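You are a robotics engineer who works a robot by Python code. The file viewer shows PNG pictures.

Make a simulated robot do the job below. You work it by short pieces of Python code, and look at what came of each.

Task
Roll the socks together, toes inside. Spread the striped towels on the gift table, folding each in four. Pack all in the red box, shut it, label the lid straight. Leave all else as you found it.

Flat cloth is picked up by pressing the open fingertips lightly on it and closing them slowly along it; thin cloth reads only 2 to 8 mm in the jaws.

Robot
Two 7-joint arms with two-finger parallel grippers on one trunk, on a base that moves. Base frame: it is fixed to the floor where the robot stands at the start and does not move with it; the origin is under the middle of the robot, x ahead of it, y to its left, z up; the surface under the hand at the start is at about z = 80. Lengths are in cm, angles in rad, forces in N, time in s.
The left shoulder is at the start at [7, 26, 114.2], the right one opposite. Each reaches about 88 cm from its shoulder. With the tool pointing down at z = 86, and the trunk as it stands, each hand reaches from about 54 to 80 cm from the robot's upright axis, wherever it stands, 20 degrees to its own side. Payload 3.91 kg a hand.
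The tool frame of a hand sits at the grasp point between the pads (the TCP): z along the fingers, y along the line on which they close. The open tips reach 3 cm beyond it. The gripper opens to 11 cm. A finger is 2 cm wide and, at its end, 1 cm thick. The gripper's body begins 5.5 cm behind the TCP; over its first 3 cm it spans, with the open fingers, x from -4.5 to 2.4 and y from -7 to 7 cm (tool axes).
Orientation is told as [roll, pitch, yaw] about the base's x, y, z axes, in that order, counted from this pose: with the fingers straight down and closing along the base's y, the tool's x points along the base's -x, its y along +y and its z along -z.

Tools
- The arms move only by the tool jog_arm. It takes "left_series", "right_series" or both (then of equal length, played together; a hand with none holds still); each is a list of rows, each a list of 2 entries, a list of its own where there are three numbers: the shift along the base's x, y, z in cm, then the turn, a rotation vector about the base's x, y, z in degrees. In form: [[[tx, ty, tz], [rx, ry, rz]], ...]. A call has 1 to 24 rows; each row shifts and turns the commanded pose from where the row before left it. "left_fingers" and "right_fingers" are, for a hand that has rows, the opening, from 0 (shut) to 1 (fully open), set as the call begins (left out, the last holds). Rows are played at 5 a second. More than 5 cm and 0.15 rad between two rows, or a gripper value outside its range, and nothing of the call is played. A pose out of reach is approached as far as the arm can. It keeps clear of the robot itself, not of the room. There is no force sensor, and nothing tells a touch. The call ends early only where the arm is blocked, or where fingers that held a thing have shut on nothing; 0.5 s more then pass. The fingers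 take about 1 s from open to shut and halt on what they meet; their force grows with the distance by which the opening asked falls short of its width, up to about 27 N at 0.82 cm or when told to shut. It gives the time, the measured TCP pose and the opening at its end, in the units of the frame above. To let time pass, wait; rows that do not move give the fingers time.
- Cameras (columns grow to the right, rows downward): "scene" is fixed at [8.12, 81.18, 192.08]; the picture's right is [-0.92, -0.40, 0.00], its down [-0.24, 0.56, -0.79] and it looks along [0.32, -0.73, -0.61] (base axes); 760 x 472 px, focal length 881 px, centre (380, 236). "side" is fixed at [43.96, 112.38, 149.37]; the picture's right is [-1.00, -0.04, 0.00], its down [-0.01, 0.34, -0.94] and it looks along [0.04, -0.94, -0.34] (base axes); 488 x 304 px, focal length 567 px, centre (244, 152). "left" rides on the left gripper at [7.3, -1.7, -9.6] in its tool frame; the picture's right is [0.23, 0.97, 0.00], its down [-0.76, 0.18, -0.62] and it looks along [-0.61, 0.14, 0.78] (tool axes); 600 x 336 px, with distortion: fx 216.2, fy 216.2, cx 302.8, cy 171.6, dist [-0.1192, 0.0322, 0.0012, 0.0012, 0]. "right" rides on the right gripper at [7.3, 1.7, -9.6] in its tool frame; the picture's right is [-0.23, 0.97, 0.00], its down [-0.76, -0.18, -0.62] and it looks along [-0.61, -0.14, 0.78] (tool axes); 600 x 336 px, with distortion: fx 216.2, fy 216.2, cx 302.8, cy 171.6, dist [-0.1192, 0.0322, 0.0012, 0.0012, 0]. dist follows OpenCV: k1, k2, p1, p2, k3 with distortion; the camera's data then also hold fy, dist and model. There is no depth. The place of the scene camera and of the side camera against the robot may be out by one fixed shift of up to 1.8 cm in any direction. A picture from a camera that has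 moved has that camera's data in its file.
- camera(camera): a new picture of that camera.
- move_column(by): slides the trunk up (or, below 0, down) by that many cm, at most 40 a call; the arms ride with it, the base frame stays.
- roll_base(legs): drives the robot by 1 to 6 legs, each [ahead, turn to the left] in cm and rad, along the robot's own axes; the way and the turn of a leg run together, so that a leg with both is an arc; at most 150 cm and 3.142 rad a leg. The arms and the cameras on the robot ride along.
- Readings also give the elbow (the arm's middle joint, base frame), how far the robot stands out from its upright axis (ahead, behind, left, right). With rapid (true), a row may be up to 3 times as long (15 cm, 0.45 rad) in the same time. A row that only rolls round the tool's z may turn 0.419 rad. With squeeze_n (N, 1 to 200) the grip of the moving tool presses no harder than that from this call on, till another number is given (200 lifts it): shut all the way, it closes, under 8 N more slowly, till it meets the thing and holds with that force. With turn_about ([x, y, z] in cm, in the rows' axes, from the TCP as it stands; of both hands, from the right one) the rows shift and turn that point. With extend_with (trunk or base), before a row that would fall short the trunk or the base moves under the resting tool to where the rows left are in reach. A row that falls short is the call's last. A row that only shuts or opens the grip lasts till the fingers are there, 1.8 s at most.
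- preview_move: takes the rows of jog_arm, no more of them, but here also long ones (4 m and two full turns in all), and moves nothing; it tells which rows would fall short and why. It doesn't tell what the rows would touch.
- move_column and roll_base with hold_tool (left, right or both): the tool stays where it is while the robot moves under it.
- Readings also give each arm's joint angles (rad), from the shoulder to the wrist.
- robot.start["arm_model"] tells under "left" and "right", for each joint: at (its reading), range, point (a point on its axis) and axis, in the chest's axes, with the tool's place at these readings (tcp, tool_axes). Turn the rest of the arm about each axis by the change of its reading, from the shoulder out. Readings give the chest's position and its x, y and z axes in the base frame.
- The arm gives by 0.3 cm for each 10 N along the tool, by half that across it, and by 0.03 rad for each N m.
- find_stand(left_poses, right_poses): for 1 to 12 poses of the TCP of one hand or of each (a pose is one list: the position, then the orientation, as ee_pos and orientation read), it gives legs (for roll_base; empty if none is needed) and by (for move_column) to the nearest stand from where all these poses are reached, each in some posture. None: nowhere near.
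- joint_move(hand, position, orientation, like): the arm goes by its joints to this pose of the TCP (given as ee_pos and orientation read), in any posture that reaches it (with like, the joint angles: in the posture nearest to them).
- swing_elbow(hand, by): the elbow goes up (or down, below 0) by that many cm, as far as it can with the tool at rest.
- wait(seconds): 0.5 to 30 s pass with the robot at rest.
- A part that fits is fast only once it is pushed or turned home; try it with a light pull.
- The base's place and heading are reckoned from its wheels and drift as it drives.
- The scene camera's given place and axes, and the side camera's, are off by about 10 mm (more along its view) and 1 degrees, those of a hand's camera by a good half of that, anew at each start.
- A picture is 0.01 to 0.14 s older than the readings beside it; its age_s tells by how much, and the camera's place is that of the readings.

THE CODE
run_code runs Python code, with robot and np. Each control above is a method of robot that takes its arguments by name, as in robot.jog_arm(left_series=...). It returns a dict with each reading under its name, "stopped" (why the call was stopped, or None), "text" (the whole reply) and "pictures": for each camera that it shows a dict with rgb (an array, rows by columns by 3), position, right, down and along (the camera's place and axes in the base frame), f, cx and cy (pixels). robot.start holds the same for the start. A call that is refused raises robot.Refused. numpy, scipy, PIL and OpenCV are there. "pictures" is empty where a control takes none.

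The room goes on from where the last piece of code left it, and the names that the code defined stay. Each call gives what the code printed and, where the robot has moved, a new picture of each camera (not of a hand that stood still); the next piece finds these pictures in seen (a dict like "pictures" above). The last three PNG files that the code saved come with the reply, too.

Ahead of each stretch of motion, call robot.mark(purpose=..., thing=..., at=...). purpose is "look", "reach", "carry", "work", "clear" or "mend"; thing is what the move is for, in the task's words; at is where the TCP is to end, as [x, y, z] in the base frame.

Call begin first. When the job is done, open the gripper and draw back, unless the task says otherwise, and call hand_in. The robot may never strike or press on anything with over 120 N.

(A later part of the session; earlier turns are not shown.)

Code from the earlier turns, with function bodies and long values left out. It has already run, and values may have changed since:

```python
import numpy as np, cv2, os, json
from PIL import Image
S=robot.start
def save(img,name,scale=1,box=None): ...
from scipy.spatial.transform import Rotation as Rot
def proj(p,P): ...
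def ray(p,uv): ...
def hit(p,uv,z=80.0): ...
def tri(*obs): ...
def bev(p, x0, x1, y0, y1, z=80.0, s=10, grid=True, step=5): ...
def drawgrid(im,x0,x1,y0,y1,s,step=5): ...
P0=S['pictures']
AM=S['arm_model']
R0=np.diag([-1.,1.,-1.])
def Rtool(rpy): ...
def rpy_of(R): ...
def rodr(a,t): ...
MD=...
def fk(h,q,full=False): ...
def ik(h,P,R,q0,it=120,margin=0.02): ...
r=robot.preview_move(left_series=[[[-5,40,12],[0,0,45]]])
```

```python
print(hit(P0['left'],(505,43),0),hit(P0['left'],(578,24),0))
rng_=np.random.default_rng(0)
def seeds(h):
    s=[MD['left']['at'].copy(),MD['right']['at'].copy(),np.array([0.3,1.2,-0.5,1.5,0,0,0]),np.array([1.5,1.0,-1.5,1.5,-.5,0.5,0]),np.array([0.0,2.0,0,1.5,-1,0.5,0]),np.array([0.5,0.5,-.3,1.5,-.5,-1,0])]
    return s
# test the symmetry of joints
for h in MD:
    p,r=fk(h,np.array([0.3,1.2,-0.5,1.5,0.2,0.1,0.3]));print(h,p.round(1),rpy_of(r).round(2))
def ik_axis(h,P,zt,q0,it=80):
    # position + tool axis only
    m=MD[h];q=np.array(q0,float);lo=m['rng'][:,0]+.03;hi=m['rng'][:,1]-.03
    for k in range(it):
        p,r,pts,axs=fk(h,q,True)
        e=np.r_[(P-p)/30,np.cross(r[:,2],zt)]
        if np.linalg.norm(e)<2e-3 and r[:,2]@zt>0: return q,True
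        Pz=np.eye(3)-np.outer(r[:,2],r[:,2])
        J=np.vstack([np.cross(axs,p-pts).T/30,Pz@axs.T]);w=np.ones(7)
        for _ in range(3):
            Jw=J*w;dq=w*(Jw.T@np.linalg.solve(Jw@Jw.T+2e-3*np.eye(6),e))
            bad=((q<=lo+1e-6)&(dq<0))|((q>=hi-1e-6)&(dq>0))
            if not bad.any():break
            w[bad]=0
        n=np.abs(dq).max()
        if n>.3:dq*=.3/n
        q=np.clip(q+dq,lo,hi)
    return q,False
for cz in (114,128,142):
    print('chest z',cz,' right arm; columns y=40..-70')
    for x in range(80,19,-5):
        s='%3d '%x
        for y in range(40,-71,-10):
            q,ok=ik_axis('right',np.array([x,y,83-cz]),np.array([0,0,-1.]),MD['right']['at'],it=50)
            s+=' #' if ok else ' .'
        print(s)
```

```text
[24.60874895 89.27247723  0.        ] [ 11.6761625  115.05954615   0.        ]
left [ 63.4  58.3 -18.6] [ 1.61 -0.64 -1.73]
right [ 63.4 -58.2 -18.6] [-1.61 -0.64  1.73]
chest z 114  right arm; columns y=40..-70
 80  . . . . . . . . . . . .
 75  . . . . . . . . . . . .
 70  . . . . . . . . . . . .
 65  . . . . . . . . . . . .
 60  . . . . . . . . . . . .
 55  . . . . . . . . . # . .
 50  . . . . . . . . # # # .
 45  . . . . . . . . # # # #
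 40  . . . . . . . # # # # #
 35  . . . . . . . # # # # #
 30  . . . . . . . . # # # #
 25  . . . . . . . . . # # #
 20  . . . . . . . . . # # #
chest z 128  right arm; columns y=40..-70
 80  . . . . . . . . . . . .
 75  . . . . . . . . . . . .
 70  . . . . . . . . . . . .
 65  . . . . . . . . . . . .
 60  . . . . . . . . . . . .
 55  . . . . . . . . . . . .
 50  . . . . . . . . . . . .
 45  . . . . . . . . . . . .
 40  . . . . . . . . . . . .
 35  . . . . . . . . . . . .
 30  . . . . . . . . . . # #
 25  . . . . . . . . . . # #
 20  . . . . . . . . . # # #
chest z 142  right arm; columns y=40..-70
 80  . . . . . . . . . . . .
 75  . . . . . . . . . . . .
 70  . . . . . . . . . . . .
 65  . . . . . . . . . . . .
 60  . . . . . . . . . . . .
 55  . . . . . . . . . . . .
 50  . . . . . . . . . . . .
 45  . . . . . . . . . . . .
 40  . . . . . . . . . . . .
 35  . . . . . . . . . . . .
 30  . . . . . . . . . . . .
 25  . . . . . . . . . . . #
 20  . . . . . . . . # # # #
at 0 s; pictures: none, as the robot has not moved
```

```python
# closed-form IK over the elbow swivel. zero pose: arm hangs down. mirror for the right arm
def Rx(t):c,s=np.cos(t),np.sin(t);return np.array([[1,0,0],[0,c,-s],[0,s,c]])
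def Ry(t):c,s=np.cos(t),np.sin(t);return np.array([[c,0,s],[0,1,0],[-s,0,c]])
def Rz(t):c,s=np.cos(t),np.sin(t);return np.array([[c,-s,0],[s,c,0],[0,0,1]])
SH=np.array([6.98,26.02,0]);E0=np.array([3.1,0,-37.84]);F0=np.array([-3.1,0,-23.2]);L56=7.75;L6T=19.0
MIR=np.diag([1.,-1,1]);RNG=MD['left']['rng']
def ik_all(h,P,R,nsw=72):
    P=np.array(P,float)
    if h=='right':P=MIR@P;R=MIR@R@MIR
    W=P-L6T*R[:,2]; Rg=R@R0.T; out=[]
    # sweep joint 5 as the free parameter
    for q5 in np.linspace(RNG[4,0]+.01,RNG[4,1]-.01,nsw):
        F=F0+Rx(q5)@np.array([0,0,-L56]); d=np.linalg.norm(W-SH)
        a=E0[0]*F[0]+E0[2]*F[2]; b=-E0[0]*F[2]+E0[2]*F[0]
        c=(d*d-E0@E0-F@F)/2; n=np.hypot(a,b)
        if abs(c)>n: continue
        q4=np.arctan2(b,a)+np.arccos(c/n)
        if not RNG[3,0]<q4<RNG[3,1]: continue
        v=E0+Ry(-q4)@F; u=(W-SH)/d; vn=v/np.linalg.norm(v)
        ax=np.cross(vn,u); A=rodr(ax/np.linalg.norm(ax),np.arccos(np.clip(vn@u,-1,1)))
        y6=A@Ry(-q4)@Rx(q5)@np.array([0,1.,0]); z=R[:,2]
        c0=(y6@u)*(u@z); ca=y6@z-c0; sa=np.cross(u,y6)@z; n=np.hypot(ca,sa)
        if abs(c0)>n or n<1e-9: continue
        for sg in (1,-1):
            ps=np.arctan2(sa,ca)+sg*np.arccos(-c0/n); Rs=rodr(u,ps)@A
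            M=(Rs@Ry(-q4)@Rx(q5)).T@Rg
            q6=-np.arctan2(M[0,2],M[2,2]); q7=np.arctan2(M[1,0],M[1,1])
            if abs(q6)>RNG[5,1]: continue
            q2a=np.arcsin(np.clip(-Rs[1,2],-1,1))
            for q2 in (q2a,np.pi-q2a):
                c2=np.cos(q2)
                if abs(c2)<1e-6: continue
                q1=-np.arctan2(Rs[0,2]/c2,Rs[2,2]/c2);q3=np.arctan2(Rs[1,0]/c2,Rs[1,1]/c2)
                q=np.array([q1,q2,q3,q4,q5,q6,q7])
                if np.all(q[:6]>=RNG[:6,0])&np.all(q[:6]<=RNG[:6,1]): out.append(q)
    return out
for h in MD:
    so=ik_all(h,MD[h]['tcp'],MD[h]['R']);print(h,len(so))
    for q in so[::max(1,len(so)//8)]:
        p,r,pts,_=fk(h,q,True);print(q.round(2),(p-MD[h]['tcp']).round(2),np.abs(r-MD[h]['R']).max().round(3),pts[3].round(0))
for cz in (95,105,114,128,140):
    print('chest z',cz,' left arm; columns y=80..-40')
    for x in range(80,19,-5):
        s='%3d '%x
        for y in range(80,-41,-10):
            so=ik_all('left',[x,y,83-cz],R0,36)
            up=any(fk('left',q,True)[2][3][2]>83-cz+19+8 for q in so[::3])
            s+=(' #' if up else ' o') if so else ' .'
        print(s)
```

```text
left 33
[ 2.05 -0.2  -1.65  1.45 -1.46  0.49 -3.05] [0.01 0.02 0.01] 0.0 [39. 16. 17.]
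[ 2.14 -0.2  -1.77  1.49 -1.29  0.58 -2.99] [0.01 0.02 0.01] 0.0 [38. 16. 19.]
[ 2.22 -0.21 -1.89  1.53 -1.13  0.65 -2.93] [0.01 0.02 0.01] 0.0 [37. 15. 21.]
[ 2.29 -0.23 -1.99  1.56 -0.96  0.71 -2.86] [0.01 0.02 0.01] 0.0 [35. 15. 23.]
[ 2.36 -0.25 -2.09  1.58 -0.8   0.75 -2.78] [0.01 0.02 0.01] 0.0 [33. 14. 24.]
[ 2.42 -0.28 -2.19  1.6  -0.64  0.78 -2.71] [0.01 0.02 0.01] 0.0 [32. 13. 26.]
[ 2.48 -0.31 -2.28  1.62 -0.47  0.8  -2.63] [0.01 0.02 0.01] 0.0 [30. 12. 27.]
[ 2.52 -0.35 -2.37  1.63 -0.31  0.82 -2.55] [0.01 0.02 0.01] 0.0 [29. 11. 27.]
[ 2.57 -0.39 -2.45  1.63 -0.14  0.83 -2.48] [0.01 0.02 0.01] 0.0 [28. 10. 27.]
right 56
[ 2.6   1.02 -2.48  1.9  -1.46  0.45  2.25] [0.01 0.04 0.02] 0.0 [ 20. -57.  17.]
[-0.43  2.22  0.41  1.93 -1.25  0.51  2.28] [0.02 0.04 0.02] 0.0 [ 19. -55.  21.]
[-0.35  2.38  0.14  1.95 -0.96  0.57  2.34] [0.02 0.04 0.02] 0.0 [ 19. -52.  25.]
[-0.33  2.54 -0.07  1.97 -0.68  0.61  2.41] [0.01 0.04 0.02] 0.0 [ 20. -48.  28.]
[2.6  0.11 2.41 1.98 0.35 0.64 2.67] [0.   0.04 0.02] 0.0 [ 28. -32.  31.]
[2.48 0.01 2.22 1.97 0.64 0.62 2.74] [0.   0.04 0.02] 0.0 [ 32. -29.  29.]
[ 2.34 -0.07  2.01  1.95  0.92  0.58  2.81] [0.   0.04 0.02] 0.0 [ 35. -26.  26.]
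[ 2.18 -0.11  1.79  1.93  1.21  0.52  2.87] [-0.    0.04  0.02] 0.0 [ 38. -25.  21.]
chest z 95  left arm; columns y=80..-40
 80  . . . . . . . . . . . . .
 75  . . . . . o o . . . . . .
 70  . . . o . . . . o . . . .
 65  . . o o # # # # . . . . .
 60  . . # # # # # # # . . . .
 55  . o # # # # # # # . . . .
 50  . # # # # # # # # # . . .
 45  o # # # # # # # # # . . .
 40  # # # # # # # # # # . . .
 35  # # # # # # # # # # . . .
 30  # # # # . . . # # # . . .
 25  # # # # . . . . # # . . .
 20  # # # # . . . . # # . . .
chest z 105  left arm; columns y=80..-40
 80  . . . . . . . . . . . . .
 75  . . . . . o o . . . . . .
 70  . . . o o # # o o . . . .
 65  . . o # # # # # # . . . .
 60  . o # # # # # # # . . . .
 55  . # # # # # # # # # . . .
 50  . # # # # # # # # # . . .
 45  # # # # # # # # # # . . .
 40  # # # # # # # # # # . . .
 35  # # # # # # # # # # . . .
 30  # # # # . . . # # # . . .
 25  # # # # . . . . # . . . .
 20  # # # . . . . . # . . . .
chest z 114  left arm; columns y=80..-40
 80  . . . . . . . . . . . . .
 75  . . . . . . . . . . . . .
 70  . . . o o # # o . . . . .
 65  . . o # # # # # # . . . .
 60  . . # # # # # # # . . . .
 55  . o # # # # # # # # . . .
 50  . # # # # # # # # # . . .
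 45  o # # # # # # # # # . . .
 40  # # # # # # # # # # . . .
 35  # # # # # # # # # # . . .
 30  # # # # # . . # # # . . .
 25  # # # # . . . . # . . . .
 20  # # # # . . . . # . . . .
chest z 128  left arm; columns y=80..-40
 80  . . . . . . . . . . . . .
 75  . . . . . . . . . . . . .
 70  . . . . . # # . . . . . .
 65  . . . # # # # # # . . . .
 60  . . # # # # # # # . . . .
 55  . . # # # # # # # . . . .
 50  . # # # # # # # # # . . .
 45  . # # # # # # # # # . . .
 40  # # # # # # # # # # . . .
 35  # # # # # # # # # # . . .
 30  # # # # # # # # # # . . .
 25  # # # # # # # # # # . . .
 20  # # # # # # # # # . o . .
chest z 140  left arm; columns y=80..-40
 80  . . . . . . . . . . . . .
 75  . . . . . . . . . . . . .
 70  . . . . . . . . . . . . .
 65  . . . . . . . . . . . . .
 60  . . . . # # # # . . . . .
 55  . . . # # # # # # . . . .
 50  . . # # # # # # # # . . .
 45  . . # # # # # # # # . . .
 40  . # # # # # # # # # . . .
 35  . # # # # # # # # # . . .
 30  . # # # # # # # # # . . .
 25  # # # # # # # # # # o . .
 20  # # # # # # # # # # o . .
at 0 s; pictures: none, as the robot has not moved
```

```python
D=np.pi/180
def Rt(yaw,tilt=0,tdir=0):
    "tool down with given yaw (deg); fingers then leaned by tilt deg toward the horizontal direction tdir"
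    ax=np.array([np.sin(tdir*D),-np.cos(tdir*D),0])
    return rodr(ax,tilt*D)@Rz(yaw*D)@R0
def margin(q): return np.min(np.minimum(q-RNG[:,0],RNG[:,1]-q))
def best(h,P,R,n=30,branch='L'):
    so=[q for q in ik_all(h,P,R,n) if q[5]>-.9 and (q[2]<-0.8 or q[2]>1.9) and q[1]<1.57] if branch=='L' else ik_all(h,P,R,n)
    if not so: return None,-1
    q=max(so,key=margin);return q,margin(q)
def cl(s):
    if s<21: return np.array([7,38.])+s*np.array([np.cos(38*D),np.sin(38*D)]),38
    return np.array([23.5,51])+(s-21)*np.array([np.cos(92*D),np.sin(92*D)]),92
tests=[]
for s in (2,12,26):
    p,a=cl(s);tests.append(('left',[*p,82],Rt(a+90,45,a)))
for s in (8,14,20,30,38):
    p,a=cl(s);tests.append(('left',[*p,87],Rt(a+90,-45,a)))
tests+= [('right',[8,3,83],Rt(126)),('right',[9,40,83],Rt(128)),('left',[25,31,83],Rt(174)),('left',[23,70,83],Rt(185))]
tests+= [('right',[37,2,83],Rt(180)),('left',[37,48,83],Rt(180)),('left',[36,70,83],Rt(180)),('right',[16,-28,88],Rt(180))]
for bu,bv in ((-20,30),(-24,30),(-24,36),(-28,33)):
  for cz in (118,126,134):
    print(bu,bv,cz,[round(float(best(h,np.array(P)-[bu,bv,cz],R)[1]),2) for h,P,R in tests])
# chest outline from the side camera
for uv in ((385,75),(427,245),(465,300),(390,190)): 
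    d=ray(P0['side'],uv);o=P0['side']['position'];print(uv,[(o+d*(y-o[1])/d[1]).round(0) for y in (18,-18)])
```

```text
-20 30 118 [-1.0, -1.0, 0.04, 0.48, 0.52, 0.48, 0.57, 0.64, -1.0, 0.03, 0.36, 0.31, 0.41, 0.41, 0.37, 0.51]
-20 30 126 [-1.0, -1.0, 0.01, 0.6, 0.51, 0.48, 0.71, 0.74, 0.12, 0.04, 0.35, 0.41, 0.41, 0.41, 0.41, 0.42]
-20 30 134 [0.01, -1.0, 0.01, 0.6, 0.51, 0.48, 0.89, 0.81, 0.37, 0.09, 0.34, 0.51, 0.51, 0.48, 0.51, 0.51]
-24 30 118 [-1.0, -1.0, 0.02, 0.59, 0.51, 0.41, 0.7, 0.63, 0.05, 0.07, 0.35, 0.33, 0.4, 0.41, 0.36, 0.5]
-24 30 126 [-1.0, -1.0, 0.01, 0.57, 0.51, 0.41, 0.81, 0.71, 0.23, 0.09, 0.34, 0.41, 0.41, 0.41, 0.41, 0.41]
-24 30 134 [-1.0, -1.0, 0.01, 0.55, 0.51, 0.41, 0.82, 0.81, 0.44, 0.11, 0.32, 0.51, 0.5, 0.43, 0.51, 0.51]
-24 36 118 [-1.0, -1.0, 0.02, 0.61, 0.56, 0.51, 0.62, 0.71, 0.08, 0.2, 0.21, 0.37, 0.38, 0.41, 0.38, 0.5]
-24 36 126 [-1.0, -1.0, 0.01, 0.61, 0.54, 0.49, 0.77, 0.81, 0.26, 0.21, 0.21, 0.41, 0.41, 0.41, 0.41, 0.41]
-24 36 134 [-1.0, -1.0, 0.01, 0.6, 0.51, 0.45, 0.88, 0.81, 0.48, 0.21, 0.18, 0.51, 0.51, 0.35, 0.51, 0.51]
-28 33 118 [-1.0, -1.0, 0.01, 0.58, 0.51, 0.41, 0.71, 0.69, 0.18, 0.17, 0.27, 0.37, 0.34, 0.34, 0.34, 0.46]
-28 33 126 [-1.0, -1.0, 0.01, 0.55, 0.51, 0.4, 0.81, 0.71, 0.35, 0.17, 0.24, 0.41, 0.41, 0.39, 0.41, 0.41]
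-28 33 134 [-1.0, 0.01, 0.01, 0.53, 0.48, 0.27, 0.81, 0.81, 0.51, 0.19, 0.2, 0.51, 0.2, 0.06, 0.25, 0.51]
(385, 75) [array([ 24.,  18., 130.]), array([ 17., -18., 122.])]
(427, 245) [array([14., 18., 98.]), array([  2., -18.,  78.])]
(465, 300) [array([ 5., 18., 86.]), array([ -9., -18.,  62.])]
(390, 190) [array([ 22.,  18., 109.]), array([ 13., -18.,  93.])]
at 0 s; pictures: none, as the robot has not moved
```

```python
def show(h,P,R,n=6):
    so=ik_all(h,P,R,40);so.sort(key=lambda q:(q[1]>1.57,q[0]))
    print(h,np.round(P),len(so))
    for q in so[::max(1,len(so)//n)]:
        print('   ',q.round(2),'elbow',fk(h,q,True)[2][3].round(0),'m',margin(q).round(2))
for h in ('left','right'):
  for s in (2,12,26):
    p,a=cl(s);show(h,np.array([*p,82])-[-30,33,126],Rt(a+90,40,a))
```

```text
left [ 39.   6. -44.] 0
left [ 46.  12. -44.] 29
    [ 0.36  0.14 -0.78  1.79 -0.93 -2.   -2.44] elbow [ 22.  29. -35.] m 0.01
    [ 0.43  0.22 -0.96  1.82 -0.63 -1.96 -2.56] elbow [ 24.  32. -33.] m 0.04
    [ 0.51  0.28 -1.13  1.83 -0.34 -1.94 -2.69] elbow [ 26.  34. -32.] m 0.07
    [ 0.6   0.31 -1.32  1.84 -0.04 -1.93 -2.82] elbow [ 28.  35. -30.] m 0.07
    [ 0.69  0.32 -1.5   1.83  0.26 -1.94 -2.96] elbow [ 31.  35. -28.] m 0.05
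    [ 0.79  0.31 -1.69  1.82  0.56 -1.96 -3.09] elbow [ 33.  35. -26.] m -0.08
    [ 0.89  0.27 -1.88  1.8   0.86 -1.99  3.07] elbow [ 35.  33. -24.] m -0.07
    [ 1.52 -0.34 -2.55  1.74 -1.31 -0.45 -0.25] elbow [42. 12. -4.] m 0.01
left [ 53.  23. -44.] 2
    [ 1.42 -0.1  -2.39  1.07 -1.46  0.03 -0.29] elbow [44. 20. -8.] m 0.01
    [ 1.45 -0.14 -2.49  1.11 -1.38  0.11 -0.24] elbow [44. 19. -7.] m 0.07
right [ 39.   6. -44.] 20
    [ 0.02 -0.03 -0.99  1.93  0.63 -1.22 -1.92] elbow [  9. -22. -38.] m 0.38
    [ 0.21  0.13 -1.17  1.94  0.41 -1.27 -1.42] elbow [ 16. -28. -37.] m 0.53
    [ 0.33  0.2  -1.27  1.94  0.19 -1.29 -1.06] elbow [ 20. -30. -35.] m 0.57
    [ 0.45  0.23 -1.35  1.94 -0.04 -1.29 -0.73] elbow [ 24. -32. -33.] m 0.57
    [ 0.58  0.24 -1.44  1.94 -0.26 -1.29 -0.4 ] elbow [ 28. -32. -31.] m 0.57
    [ 0.74  0.23 -1.57  1.93 -0.49 -1.26 -0.01] elbow [ 32. -31. -28.] m 0.58
    [ 1.42 -0.2  -2.37  1.93 -0.63 -1.06  1.22] elbow [ 43. -16.  -8.] m 0.2
right [ 46.  12. -44.] 17
    [ 0.08 -0.32 -0.72  1.6   0.49 -1.12 -2.06] elbow [ 12. -12. -35.] m 0.08
    [ 0.17 -0.2  -0.84  1.61  0.34 -1.17 -1.74] elbow [ 15. -16. -36.] m 0.2
    [ 0.25 -0.12 -0.92  1.62  0.19 -1.19 -1.47] elbow [ 18. -19. -36.] m 0.28
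    [ 0.32 -0.06 -0.99  1.62  0.04 -1.2  -1.22] elbow [ 21. -21. -35.] m 0.34
    [ 0.4  -0.02 -1.06  1.62 -0.11 -1.2  -0.98] elbow [ 23. -23. -34.] m 0.38
    [ 0.5   0.02 -1.14  1.62 -0.26 -1.18 -0.72] elbow [ 26. -24. -33.] m 0.42
    [ 0.62  0.05 -1.26  1.61 -0.41 -1.15 -0.43] elbow [ 30. -25. -30.] m 0.45
    [ 0.81  0.06 -1.47  1.6  -0.56 -1.08 -0.04] elbow [ 35. -25. -26.] m 0.46
    [ 1.48 -0.29 -2.38  1.6  -0.49 -0.76  1.08] elbow [ 42. -13.  -6.] m 0.11
right [ 53.  23. -44.] 10
    [ 1.11 -0.39 -1.57  0.47 -0.78  0.18 -0.84] elbow [ 37.  -9. -15.] m 0.01
    [ 1.14 -0.37 -1.7   0.54 -0.71  0.24 -0.71] elbow [ 38.  -9. -15.] m 0.03
    [ 1.16 -0.36 -1.82  0.59 -0.63  0.28 -0.59] elbow [ 38. -10. -14.] m 0.04
    [ 1.19 -0.36 -1.92  0.63 -0.56  0.32 -0.49] elbow [ 39. -10. -14.] m 0.05
    [ 1.22 -0.36 -2.01  0.66 -0.49  0.34 -0.39] elbow [ 39. -10. -13.] m 0.05
    [ 1.24 -0.36 -2.09  0.68 -0.41  0.36 -0.3 ] elbow [ 39. -10. -13.] m 0.04
    [ 1.26 -0.36 -2.18  0.7  -0.34  0.38 -0.21] elbow [ 39. -10. -12.] m 0.04
    [ 1.28 -0.37 -2.26  0.72 -0.26  0.4  -0.12] elbow [ 39. -10. -12.] m 0.03
    [ 1.3  -0.38 -2.34  0.73 -0.19  0.4  -0.04] elbow [ 39. -10. -11.] m 0.02
    [ 1.32 -0.4  -2.41  0.74 -0.11  0.41  0.04] elbow [ 39. -10. -11.] m 0.01
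at 0 s; pictures: none, as the robot has not moved
```

```python
def bestL(h,P,R,n=24):
    so=[q for q in ik_all(h,P,R,n) if q[2]<-0.8 and q[1]<1.57]
    if not so: return None,-1
    q=max(so,key=margin);return q,margin(q)
def cl1(s):
    if s<21: return np.array([4.5,1.])+s*np.array([np.cos(36*D),np.sin(36*D)]),36
    return np.array([21.5,13.3])+(s-21)*np.array([np.cos(84*D),np.sin(84*D)]),84
for name,h,c in (('L s2','left',cl),('R s1','right',cl1),('L s1','left',cl1),('R s2','right',cl)):
  for bu,bv in ((-28,22),(-28,32),(-24,40)):
    for cz in (122,136):
      o=[]
      for s in (2,12,19,28):
        p,a=c(s);o.append(bestL(h,np.array([*p,82])-[bu,bv,cz],Rt(a+90,25,a))[1])
      for s in (8,14,20,30,38):
        p,a=c(s);o.append(bestL(h,np.array([*p,86])-[bu,bv,cz],Rt(a+90,-50,a))[1])
      print(name,bu,bv,cz,np.round(o,2))
```

```text
L s2 -28 22 122 [0.14 0.18 0.26 0.19 0.47 0.38 0.09 0.72 0.62]
L s2 -28 22 136 [ 0.33  0.47  0.41  0.26  0.44  0.24 -1.    0.77  0.54]
L s2 -28 32 122 [0.06 0.21 0.26 0.18 0.53 0.49 0.34 0.77 0.77]
L s2 -28 32 136 [0.25 0.37 0.51 0.26 0.52 0.39 0.02 0.9  0.79]
L s2 -24 40 122 [-1.    0.11  0.24  0.2   0.64  0.57  0.52  0.7   0.77]
L s2 -24 40 136 [0.18 0.28 0.37 0.23 0.58 0.52 0.38 0.9  0.9 ]
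R s1 -28 22 122 [ 0.09  0.33  0.54  0.64  0.09 -1.   -1.   -1.   -1.  ]
R s1 -28 22 136 [ 0.5   0.71  0.77  0.63 -1.   -1.   -1.   -1.   -1.  ]
R s1 -28 32 122 [ 0.13  0.31  0.48  0.64  0.06 -1.   -1.   -1.   -1.  ]
R s1 -28 32 136 [ 0.53  0.69  0.84  0.77  0.01 -1.   -1.    0.04 -1.  ]
R s1 -24 40 122 [ 0.16  0.25  0.38  0.62  0.06  0.01 -1.   -1.   -1.  ]
R s1 -24 40 136 [ 0.55  0.64  0.75  0.77  0.06  0.01 -1.   -1.   -1.  ]
L s1 -28 22 122 [-1.    0.03  0.08 -1.    0.21  0.22  0.23  0.85  0.82]
L s1 -28 22 136 [-1.    0.03  0.1   0.09  0.02  0.02 -1.    0.72  0.86]
L s1 -28 32 122 [-1.   -1.   -1.   -1.   -1.   -1.   -1.    0.62  0.79]
L s1 -28 32 136 [-1.   -1.   -1.   -1.   -1.   -1.   -1.    0.49  0.66]
L s1 -24 40 122 [-1.   -1.   -1.   -1.   -1.   -1.   -1.    0.45  0.65]
L s1 -24 40 136 [-1.   -1.   -1.   -1.   -1.   -1.   -1.    0.34  0.54]
R s2 -28 22 122 [ 0.18 -1.   -1.   -1.   -1.   -1.   -1.   -1.   -1.  ]
R s2 -28 22 136 [ 0.26  0.   -1.   -1.   -1.   -1.   -1.   -1.   -1.  ]
R s2 -28 32 122 [ 0.29  0.23  0.13 -1.   -1.   -1.   -1.   -1.   -1.  ]
R s2 -28 32 136 [ 0.51  0.31  0.12 -1.   -1.   -1.   -1.   -1.   -1.  ]
R s2 -24 40 122 [ 0.25  0.33  0.31  0.2  -1.   -1.   -1.   -1.   -1.  ]
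R s2 -24 40 136 [ 0.67  0.53  0.39  0.06 -1.   -1.   -1.   -1.   -1.  ]
at 0 s; pictures: none, as the robot has not moved
```

```python
from scipy.spatial.transform import Slerp
from scipy.ndimage import gaussian_filter1d
ST=dict(S); CMD={}
def upd(r,keep=()):
    for k,v in r.items():
        if k!='pictures': ST[k]=v
    for h in ('left','right'):
        if h not in keep: CMD[h]=(np.array(ST[h+'_ee_pos'],float),Rtool(ST[h+'_orientation']))
    return r
upd(S)
def pose(h): return np.array(ST[h+'_ee_pos'],float),Rtool(ST[h+'_orientation'])
def desc(R):
    z=R[:,2];tilt=np.degrees(np.arccos(np.clip(-z[2],-1,1)));td=np.degrees(np.arctan2(z[1],z[0]))
    ax=np.array([np.sin(td*D),-np.cos(td*D),0]);M=rodr(ax,-tilt*D)@R@R0.T
    return round(np.degrees(np.arctan2(M[1,0],M[0,0])),1),round(tilt,1),round(td)
def status():
    print('t',ST['t'],'stopped',ST.get('stopped'),'base',ST['robot x, y, heading'],'chest',ST['chest position'])
    for h in ('left','right'):
        print(' ',h,ST[h+'_ee_pos'],'yaw/tilt/dir',[float(v) for v in desc(pose(h)[1])],'grip',ST[h+'_grip_width'],'q',np.round(ST[h+'_joint angles'],2).tolist())
def ang(A,B): return np.linalg.norm(Rot.from_matrix(B@A.T).as_rotvec())
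def plan(way,v=3.5,w=0.135,smooth=0.6,ease=True,start=None):
    "way: {hand:[(P,R or None),...]} with equal counts; v: cm a row (number or one per leg). gives dense poses per row"
    hs=list(way);n=len(way[hs[0]]);K={}
    for h in hs:
        p,R=(start or CMD)[h];Ps=[p];Rs=[R]
        for P,Q in way[h]:
            Ps.append(Ps[-1] if P is None else np.array(P,float));Rs.append(Rs[-1] if Q is None else Q)
        K[h]=(np.array(Ps),Rs)
    vs=v if hasattr(v,'__len__') else [v]*n
    T=np.r_[0,np.cumsum([max(1e-3,*[max(np.linalg.norm(K[h][0][i+1]-K[h][0][i])/vs[i],ang(K[h][1][i],K[h][1][i+1])/w) for h in hs]) for i in range(n)])]
    pad=0.5 if ease else 0
    N=max(1,int(np.ceil(T[-1]+2*pad-1e-6)))
    tt=np.linspace(-pad,T[-1]+pad,N+1)
    ker=np.linspace(-1,1,9)*(max(smooth,1e-6));out={}
    for h in hs:
        Ps,Rs=K[h];sl=Slerp(T,Rot.from_matrix(np.array(Rs)));o=[]
        for i,t in enumerate(tt):
            if i==0:o.append((Ps[0],Rs[0]));continue
            if i==N:o.append((Ps[-1],Rs[-1]));continue
            ts=np.clip(t+ker,0,T[-1])
            o.append((np.array([np.interp(ts,T,Ps[:,k]).mean() for k in range(3)]),sl(ts).mean().as_matrix()))
        out[h]=o
    return out
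def torows(o): return [[(b[0]-a[0]).round(3).tolist(),Rot.from_matrix(b[1]@a[1].T).as_rotvec(degrees=True).round(3).tolist()] for a,b in zip(o[:-1],o[1:])]
def prev(way,start=None):
    kw={}
    for h in way:
        p,R=CMD[h];o=[(p,R)]
        for P,Q in way[h]: o.append((o[-1][0] if P is None else np.array(P,float),o[-1][1] if Q is None else Q))
        kw[h+'_series']=torows(o)
    t=robot.preview_move(**kw)['text'];print('preview:',t);return t
def play(pl,fingers=None,**kw):
    rows={h:torows(pl[h]) for h in pl};N=len(next(iter(rows.values())));k=int(np.ceil(N/24));m=int(np.ceil(N/k))
    for i in range(0,N,m):
        a={h+'_series':rows[h][i:i+m] for h in rows}
        for h,f in (fingers or {}).items(): a[h+'_fingers']=float(np.clip(f/11.0,0,1))
        r=robot.jog_arm(**a,**kw);upd(r,keep=('left','right'))
        bad=r['stopped'] is not None
        for h in pl:
            tp,tR=pl[h][min(i+m,N)];p,R=pose(h)
            if np.linalg.norm(p-tp)>1.5 or ang(R,tR)>.08: bad=True;print('OFF',h,(p-tp).round(2),round(ang(R,tR),3))
            CMD[h]=(tp,tR)
        extra=[l for l in r['text'].split('\n') if not l.startswith(('t:','left_','right_','trunk travel','robot x','stands out','chest '))]
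        if extra: print('reply:',extra)
        if bad:
            print('STOPPED',r['stopped']);upd(r);status();raise RuntimeError('move did not end as planned')
    return r
def go(way,fingers=None,v=3.5,w=0.135,smooth=0.6,ease=True,**kw): return play(plan(way,v,w,smooth,ease),fingers,**kw)
def grip(fingers,n=1,**kw): return play({h:[CMD[h]]*(n+1) for h in fingers},fingers,**kw)
def mark(purpose,thing,at): robot.mark(purpose=purpose,thing=thing,at=[round(float(v),1) for v in at])
def cam(c): return robot.camera(camera=c)['pictures'][c]
mark('reach','socks',[58,32,112])
r=upd(robot.move_column(by=18));status()
prev({'right':[([38,-38,118],Rt(63)),([34,-30,112],Rt(126)),([33,-30,83],None),([34,7,95],None),([34,7,83],None)]})
prev({'left':[([47,0,118],Rt(87)),([50,2,114],Rt(174)),([50,-1,83],None),([48,38,95],Rt(185)),([48,38,83],None)]})
```

```text
t 2.8 stopped None base [-0.26, 0.09, -0.002] chest [0.05, -0.07, 132.22]
  left [45.05, -8.11, 122.1] yaw/tilt/dir [-0.0, 0.2, 135.0] grip 10.99 q [2.39, -0.26, -2.14, 1.59, -0.72, 0.76, -2.75]
  right [42.75, -48.68, 122.03] yaw/tilt/dir [-0.0, 0.1, 180.0] grip 10.99 q [-0.38, 2.29, 0.28, 1.94, -1.12, 0.54, 2.31]
preview: right hand would fall short: row 2, 3, 4, 5 (row 2: joint 2, 4 at its end (1 is at the shoulder); short by 2.1 cm and 0.209 rad; another posture of the arm reaches the last pose; with extend_with the robot looks for a place from which the rows are in reach)
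preview: every row is in reach
at 3 s; pictures: scene, right, left, side
```

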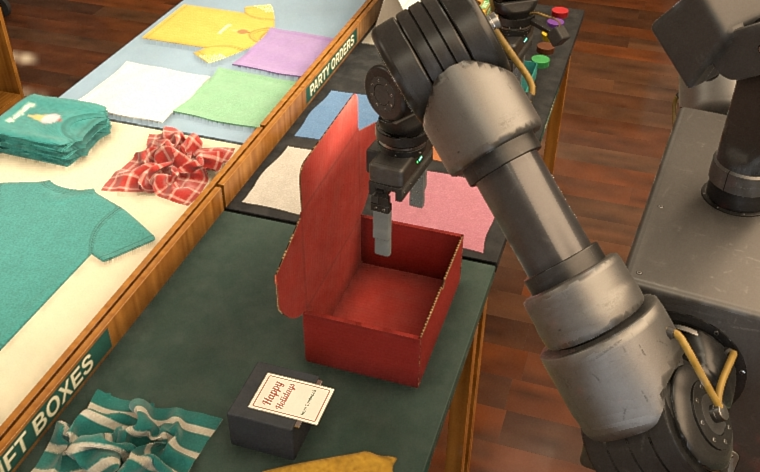

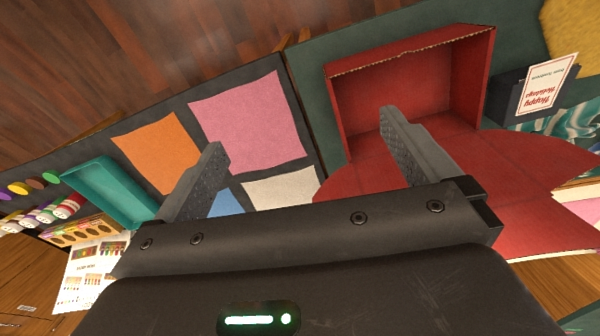

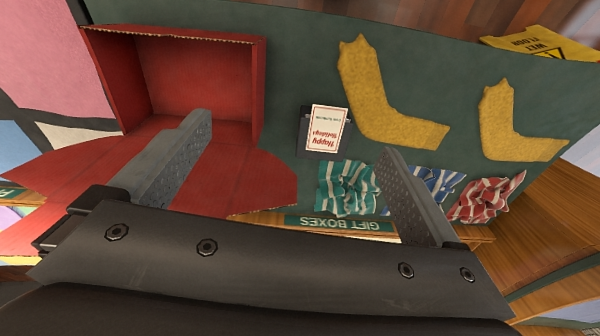

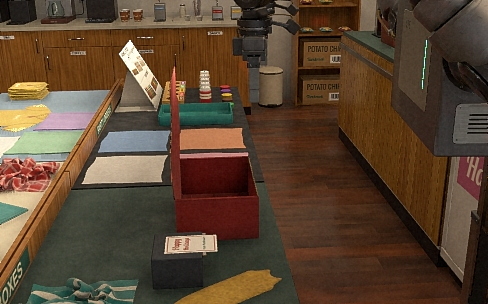

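```python
P1=dict(seen)
save(bev(P1['left'],20,110,-55,100,s=10),'bl.png')
save(P1['left']['rgb'],'a.png',2.5)
save(P1['right']['rgb'],'b.png',2.5)
def matchtri(pa,pb,nf=3000,up=3):
    sift=cv2.SIFT_create(nf,contrastThreshold=0.02)
    g=[cv2.cvtColor(cv2.resize(p['rgb'],None,fx=up,fy=up,interpolation=cv2.INTER_CUBIC),cv2.COLOR_RGB2GRAY) for p in (pa,pb)]
    (ka,da),(kb,db)=[sift.detectAndCompute(x,None) for x in g]
    o=[]
    for m,n in cv2.BFMatcher().knnMatch(da,db,k=2):
        if m.distance<.7*n.distance:
            a=(np.array(ka[m.queryIdx].pt)+.5)/up;b=(np.array(kb[m.trainIdx].pt)+.5)/up
            if np.linalg.norm(a-b)<2: continue
            X,e=tri((pa,a),(pb,b))
            if e.max()<.6:o.append((*X,e.max(),*a))
    return np.array(o)
print(matchtri(P0['left'],P1['left']).round(1))
```

```text
[[ 3.700e+01 -5.600e+00  1.174e+02  3.000e-01  2.270e+01  2.460e+01]
 [ 4.550e+01 -3.170e+01  9.190e+01  0.000e+00  6.510e+01  5.390e+01]
 [-5.590e+01  7.260e+01  1.744e+02  0.000e+00  8.970e+01  2.115e+02]
 [ 4.400e+01 -2.370e+01  9.520e+01  2.000e-01  1.218e+02  5.980e+01]
 [ 4.520e+01 -2.630e+01  9.190e+01  0.000e+00  1.222e+02  6.230e+01]
 [ 4.480e+01 -2.300e+01  9.180e+01  0.000e+00  1.550e+02  6.360e+01]
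 [ 4.600e+01 -2.460e+01  8.630e+01  4.000e-01  1.702e+02  6.480e+01]
 [ 4.420e+01 -1.880e+01  9.170e+01  0.000e+00  1.971e+02  6.570e+01]
 [ 4.430e+01 -1.660e+01  9.180e+01  0.000e+00  2.185e+02  7.040e+01]
 [ 5.750e+01 -5.200e+00  8.760e+01  0.000e+00  3.022e+02  1.689e+02]
 [ 5.750e+01 -5.200e+00  8.760e+01  0.000e+00  3.022e+02  1.689e+02]
 [ 5.620e+01 -4.500e+00  8.830e+01  0.000e+00  3.090e+02  1.660e+02]
 [ 6.390e+01 -1.600e+00  8.770e+01  0.000e+00  3.139e+02  2.013e+02]
 [ 6.130e+01 -2.300e+00  8.800e+01  0.000e+00  3.143e+02  1.914e+02]
 [ 6.170e+01 -1.200e+00  8.790e+01  0.000e+00  3.199e+02  1.937e+02]
 [ 6.030e+01 -1.600e+00  8.790e+01  0.000e+00  3.199e+02  1.872e+02]
 [ 6.100e+01 -6.000e-01  8.810e+01  0.000e+00  3.248e+02  1.920e+02]
 [ 6.210e+01  2.000e-01  8.790e+01  0.000e+00  3.272e+02  1.966e+02]
 [ 6.260e+01  2.400e+00  8.810e+01  0.000e+00  3.385e+02  2.014e+02]
 [ 7.780e+01  8.600e+00  8.140e+01  0.000e+00  3.388e+02  2.273e+02]
 [ 5.650e+01  6.000e-01  8.780e+01  0.000e+00  3.404e+02  1.716e+02]
 [ 6.310e+01  2.800e+00  8.810e+01  1.000e-01  3.405e+02  2.039e+02]
 [ 6.160e+01  2.600e+00  8.790e+01  0.000e+00  3.417e+02  1.968e+02]
 [ 6.320e+01  4.000e+00  8.810e+01  0.000e+00  3.462e+02  2.053e+02]
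 [ 6.090e+01  3.600e+00  8.860e+01  0.000e+00  3.492e+02  1.978e+02]
 [ 7.670e+01  1.140e+01  8.210e+01  0.000e+00  3.513e+02  2.285e+02]
 [ 7.600e+01  1.210e+01  8.180e+01  0.000e+00  3.549e+02  2.262e+02]
 [ 5.560e+01  2.800e+00  8.830e+01  0.000e+00  3.564e+02  1.715e+02]
 [ 4.170e+01 -3.000e-01  8.110e+01  0.000e+00  3.611e+02  6.070e+01]
 [ 5.310e+01  3.400e+00  8.820e+01  0.000e+00  3.667e+02  1.584e+02]
 [ 5.310e+01  3.400e+00  8.820e+01  0.000e+00  3.667e+02  1.584e+02]
 [ 4.380e+01  2.500e+00  8.680e+01  3.000e-01  3.839e+02  9.460e+01]
 [ 4.380e+01  2.500e+00  8.680e+01  3.000e-01  3.839e+02  9.460e+01]
 [-6.600e+00 -5.970e+01  1.934e+02  1.000e-01  3.876e+02  1.558e+02]
 [ 4.030e+01  3.500e+00  8.160e+01  0.000e+00  3.906e+02  5.910e+01]
 [ 7.400e+01  2.110e+01  8.100e+01  0.000e+00  3.911e+02  2.230e+02]
 [ 4.900e+01  1.260e+01  8.100e+01  0.000e+00  4.151e+02  1.256e+02]
 [ 5.350e+01  1.980e+01  8.080e+01  1.000e-01  4.348e+02  1.542e+02]
 [ 7.010e+01  4.270e+01  8.230e+01  1.000e-01  4.730e+02  2.272e+02]
 [ 7.770e+01  5.010e+01  8.170e+01  1.000e-01  4.732e+02  2.444e+02]
 [ 7.180e+01  4.400e+01  8.300e+01  2.000e-01  4.738e+02  2.339e+02]
 [ 7.440e+01  4.750e+01  8.220e+01  1.000e-01  4.752e+02  2.385e+02]
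 [ 6.720e+01  4.260e+01  8.100e+01  0.000e+00  4.772e+02  2.162e+02]
 [ 7.030e+01  4.990e+01  8.080e+01  1.000e-01  4.891e+02  2.265e+02]
 [ 8.670e+01  6.590e+01  8.160e+01  0.000e+00  4.903e+02  2.636e+02]
 [ 8.590e+01  6.540e+01  8.160e+01  1.000e-01  4.907e+02  2.624e+02]
 [ 7.190e+01  5.370e+01  8.090e+01  1.000e-01  4.950e+02  2.316e+02]
 [ 6.900e+01  5.120e+01  8.080e+01  0.000e+00  4.963e+02  2.242e+02]
 [ 6.840e+01  5.050e+01  8.090e+01  1.000e-01  4.964e+02  2.224e+02]
 [ 7.290e+01  6.020e+01  8.060e+01  0.000e+00  5.091e+02  2.350e+02]
 [ 7.820e+01  6.540e+01  8.300e+01  1.000e-01  5.131e+02  2.540e+02]
 [ 2.360e+01  9.460e+01  0.000e+00  1.000e-01  5.155e+02  4.370e+01]
 [ 8.870e+01  7.600e+01  8.630e+01  0.000e+00  5.189e+02  2.824e+02]
 [ 6.680e+01  5.710e+01  8.110e+01  0.000e+00  5.199e+02  2.220e+02]
 [ 9.020e+01  8.010e+01  8.620e+01  1.000e-01  5.239e+02  2.849e+02]
 [ 6.840e+01  5.980e+01  8.200e+01  0.000e+00  5.246e+02  2.298e+02]
 [ 1.930e+01  9.840e+01 -5.000e-01  0.000e+00  5.284e+02  3.590e+01]
 [ 6.700e+01  6.000e+01  8.190e+01  0.000e+00  5.293e+02  2.265e+02]
 [ 6.550e+01  5.970e+01  8.090e+01  1.000e-01  5.301e+02  2.203e+02]
 [ 6.850e+01  6.170e+01  8.260e+01  0.000e+00  5.315e+02  2.328e+02]
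 [ 6.880e+01  6.330e+01  8.290e+01  0.000e+00  5.354e+02  2.352e+02]
 [ 7.070e+01  6.360e+01  8.480e+01  1.000e-01  5.367e+02  2.451e+02]
 [ 2.440e+01  9.060e+01  1.580e+01  2.000e-01  5.379e+02  4.690e+01]
 [ 2.230e+01  1.072e+02  3.300e+00  3.000e-01  5.454e+02  4.780e+01]
 [ 7.270e+01  6.980e+01  8.560e+01  0.000e+00  5.496e+02  2.541e+02]
 [ 7.350e+01  7.090e+01  8.560e+01  1.000e-01  5.499e+02  2.559e+02]
 [ 2.320e+01  9.880e+01  1.550e+01  0.000e+00  5.555e+02  4.880e+01]
 [ 4.110e+01  3.760e+01  8.090e+01  0.000e+00  5.567e+02  1.188e+02]
 [ 2.070e+01  1.021e+02  1.150e+01  0.000e+00  5.582e+02  4.330e+01]
 [ 2.460e+01  9.910e+01  1.860e+01  1.000e-01  5.604e+02  5.370e+01]
 [ 2.150e+01  1.011e+02  1.440e+01  0.000e+00  5.618e+02  4.540e+01]
 [ 1.560e+01  1.064e+02  4.500e+00  0.000e+00  5.621e+02  3.080e+01]
 [ 1.440e+01  1.086e+02  2.700e+00  0.000e+00  5.650e+02  2.840e+01]
 [ 1.440e+01  1.086e+02  2.700e+00  0.000e+00  5.650e+02  2.840e+01]
 [ 2.320e+01  1.026e+02  1.930e+01  0.000e+00  5.734e+02  5.190e+01]
 [ 2.160e+01  1.018e+02  1.920e+01  0.000e+00  5.765e+02  4.660e+01]
 [ 2.600e+01  9.880e+01  2.600e+01  1.000e-01  5.771e+02  5.970e+01]
 [ 2.300e+01  1.008e+02  2.170e+01  0.000e+00  5.773e+02  5.090e+01]
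 [ 4.810e+01  5.120e+01  8.210e+01  0.000e+00  5.802e+02  1.670e+02]
 [ 2.340e+01  1.014e+02  2.300e+01  0.000e+00  5.818e+02  5.270e+01]
 [ 2.080e+01  1.041e+02  1.870e+01  0.000e+00  5.823e+02  4.550e+01]
 [ 2.600e+01  9.830e+01  2.840e+01  1.000e-01  5.836e+02  6.000e+01]
 [ 2.600e+01  9.830e+01  2.840e+01  1.000e-01  5.836e+02  6.000e+01]
 [ 6.030e+01  7.160e+01  8.090e+01  0.000e+00  5.852e+02  2.146e+02]
 [ 2.160e+01  1.058e+02  2.000e+01  0.000e+00  5.874e+02  4.900e+01]]
at 3 s; pictures: bl.png, a.png, b.png
```

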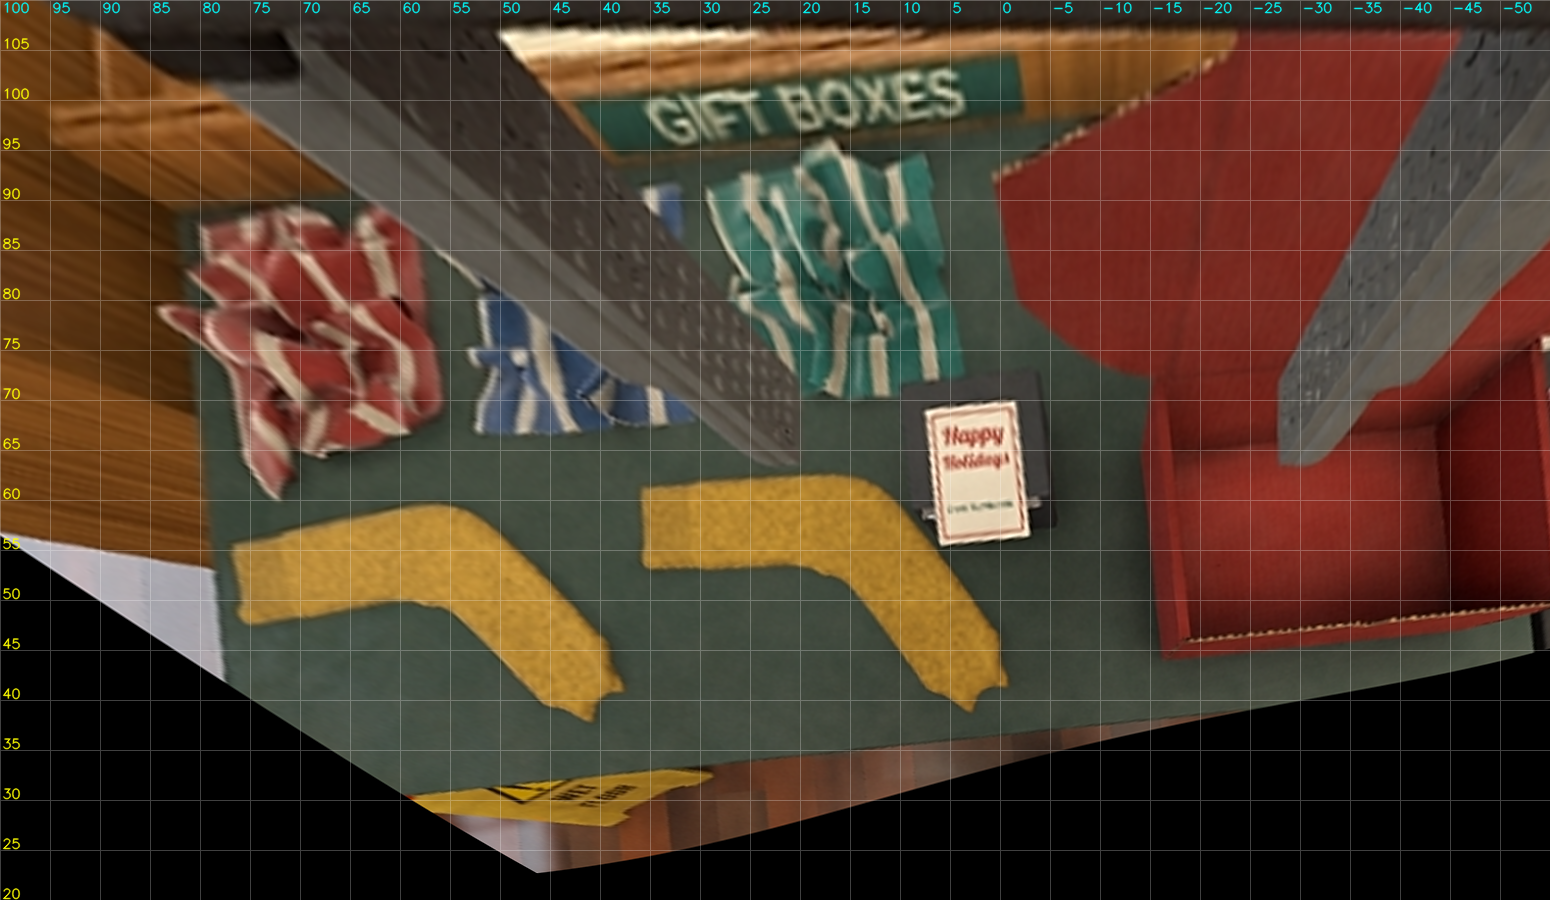

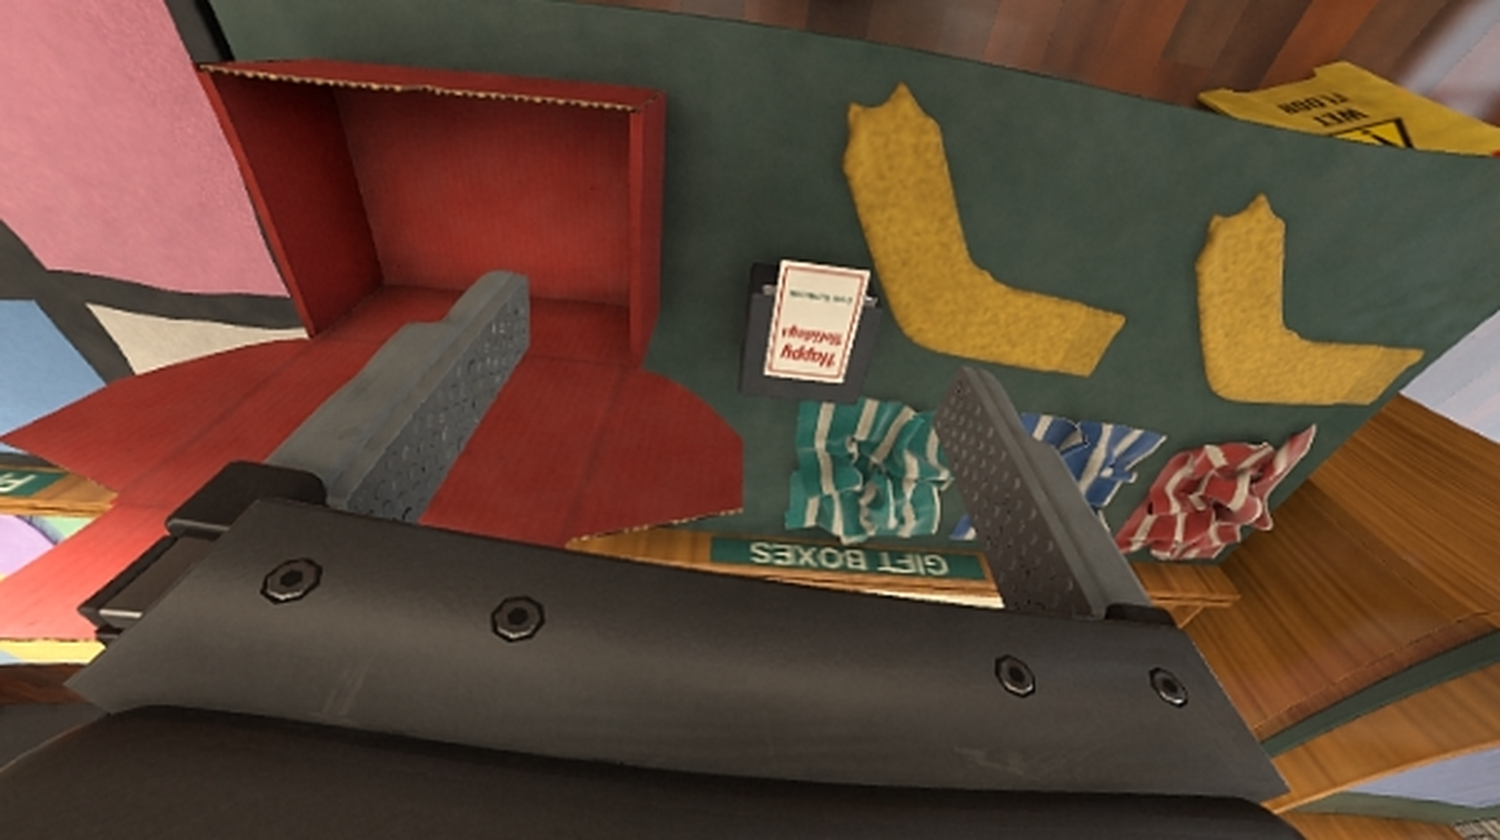

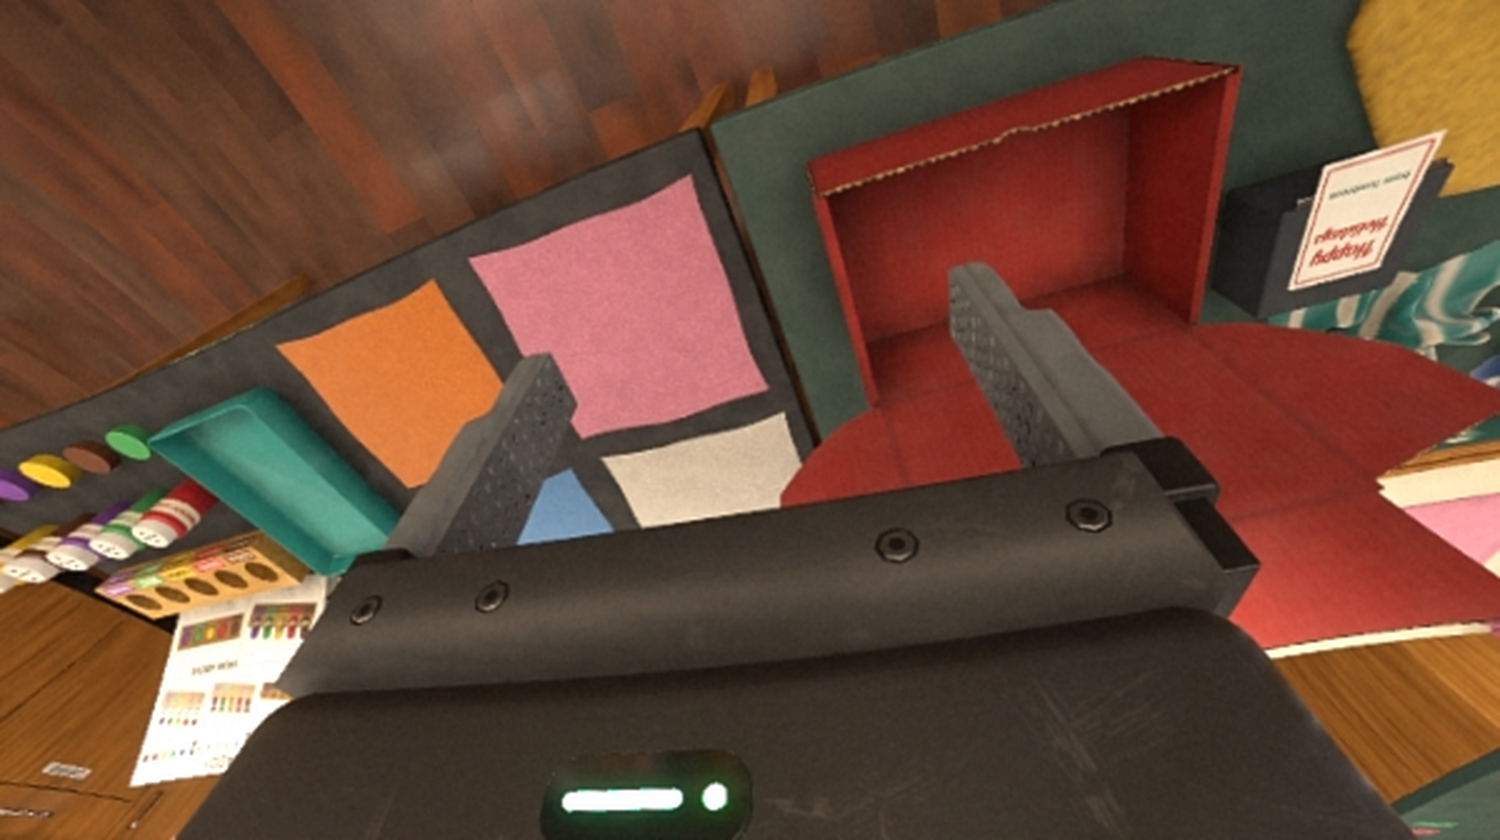

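```python
np.set_printoptions(suppress=True,linewidth=170)
show('right',np.array([36,-29,108-132.2]),Rt(126),10)
show('right',np.array([33,-30,83-132.2]),Rt(126),10)
show('right',np.array([34,7,83-132.2]),Rt(130),6)
```

```text
right [ 36. -29. -24.] 16
    [ 1.77  0.84 -1.74  2.5  -1.46  0.07  1.02] elbow [ 34. -52.   5.] m 0.01
    [ 1.85  0.83 -1.85  2.49 -1.38  0.06  1.01] elbow [ 34. -52.   7.] m 0.02
    [ 1.92  0.81 -1.96  2.49 -1.31  0.04  1.01] elbow [ 34. -52.   8.] m 0.02
    [ 1.99  0.79 -2.06  2.49 -1.23  0.03  1.  ] elbow [ 34. -51.  10.] m 0.03
    [ 2.05  0.77 -2.16  2.48 -1.16  0.02  0.99] elbow [ 34. -50.  12.] m 0.03
    [ 2.1   0.74 -2.25  2.48 -1.08  0.01  0.98] elbow [ 34. -50.  13.] m 0.03
    [ 2.15  0.7  -2.34  2.48 -1.01  0.    0.98] elbow [ 33. -49.  15.] m 0.04
    [ 2.2   0.66 -2.43  2.47 -0.93 -0.01  0.97] elbow [ 33. -48.  16.] m 0.04
    [ 2.24 -0.38  2.51  2.47  0.71 -0.03  0.74] elbow [ 37. -14.  20.] m 0.02
    [ 2.24  0.62 -2.51  2.47 -0.86 -0.01  0.96] elbow [ 33. -47.  18.] m 0.04
    [-1.09  2.38  0.98  2.48 -1.16  0.02  0.99] elbow [ 34. -50.  12.] m 0.03
    [-1.04  2.41  0.89  2.48 -1.08  0.01  0.98] elbow [ 34. -50.  13.] m 0.03
    [-0.99  2.44  0.8   2.48 -1.01  0.    0.98] elbow [ 34. -49.  15.] m 0.04
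    [-0.94  2.48  0.72  2.47 -0.93 -0.01  0.97] elbow [ 33. -48.  16.] m 0.04
    [-0.9   2.52  0.64  2.47 -0.86 -0.01  0.96] elbow [ 33. -47.  18.] m 0.04
    [-0.87  2.56  0.56  2.47 -0.78 -0.02  0.95] elbow [ 34. -45.  19.] m 0.0
right [ 33. -30. -49.] 43
    [-0.19  0.06  0.04  2.1   0.19 -1.92 -2.4 ] elbow [  3. -28. -38.] m 0.09
    [-0.18 -0.01  0.13  2.1   0.04 -1.92 -2.36] elbow [  3. -26. -38.] m 0.09
    [-0.17 -0.08  0.22  2.1  -0.11 -1.92 -2.32] elbow [  4. -24. -38.] m 0.09
    [-0.15 -0.14  0.31  2.1  -0.26 -1.92 -2.28] elbow [  4. -22. -38.] m 0.09
    [-0.12 -0.21  0.41  2.1  -0.41 -1.92 -2.25] elbow [  5. -19. -37.] m 0.08
    [-0.09 -0.27  0.51  2.09 -0.56 -1.93 -2.21] elbow [  6. -17. -37.] m 0.08
    [-0.05 -0.33  0.61  2.09 -0.71 -1.94 -2.17] elbow [  8. -16. -36.] m 0.07
    [ 0.01  0.52 -0.69  2.06  1.23 -2.   -2.64] elbow [ 10. -43. -34.] m 0.01
    [ 0.97  0.85 -1.67  2.06 -1.23 -0.61  0.5 ] elbow [ 29. -52. -16.] m 0.23
    [ 1.27  0.77 -2.15  2.08 -0.93 -0.55  0.56] elbow [ 34. -51. -10.] m 0.41
    [ 1.43  0.66 -2.45  2.09 -0.71 -0.52  0.61] elbow [ 38. -47.  -7.] m 0.11
right [ 34.   7. -49.] 42
    [ 0.08 -0.4  -0.41  1.51 -1.08 -1.94 -0.75] elbow [ 13. -10. -34.] m 0.01
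    [ 0.1  -0.28 -0.64  1.59 -0.56 -1.88 -1.06] elbow [ 13. -14. -35.] m 0.13
    [ 0.15 -0.19 -0.85  1.61 -0.04 -1.86 -1.36] elbow [ 14. -16. -36.] m 0.15
    [ 0.24 -0.15 -1.07  1.6   0.49 -1.87 -1.66] elbow [ 17. -18. -36.] m 0.14
    [ 0.36 -0.14 -1.29  1.53  1.01 -1.93 -1.97] elbow [ 21. -18. -34.] m 0.08
    [ 1.13 -0.22 -1.89  1.46 -1.31 -0.4   1.  ] elbow [ 39. -15. -16.] m 0.16
at 3 s; pictures: none, as the robot has not moved
```

```python
mark('reach','socks',[58,32,112])
go({'left':[([46,-3,120],Rt(87)),([47,3,117],Rt(174))]},fingers={'left':5},w=0.147,smooth=0.3)
mark('reach','socks',[50,6,108])
r=upd(robot.joint_move(hand='right',position=[40,-28,110],orientation=rpy_of(Rt(126)).tolist(),like=[1.85,0.65,-2.0,2.3,-1.2,0.1,1.0]))
status();print(ST['stands out'])
P2={c:cam(c) for c in ('left','right')}
save(P2['left']['rgb'],'a.png',2.5);save(P2['right']['rgb'],'b.png',2.5)
save(bev(P2['left'],-70,50,-60,140,z=0,s=6,step=10),'c.png')
```

```text
reply: ["left joints allow a turn about the tool's z of: [3.142, -2.967]"]
t 12.6 stopped None base [-0.26, 0.09, -0.002] chest [0.01, -0.02, 132.12]
  left [46.86, 3.03, 116.97] yaw/tilt/dir [174.0, 0.1, -96.0] grip 5.05 q [2.04, 0.08, -1.84, 1.79, -1.24, 0.41, 0.04]
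  right [39.99, -28.02, 109.98] yaw/tilt/dir [126.1, 0.2, 171.0] grip 10.99 q [2.02, 0.75, -2.04, 2.34, -1.24, 0.13, 0.91]
[57.0, 28.0, 33.0, 58.0]
at 13 s; pictures: scene, right, left, side, a.png, b.png, c.png
```

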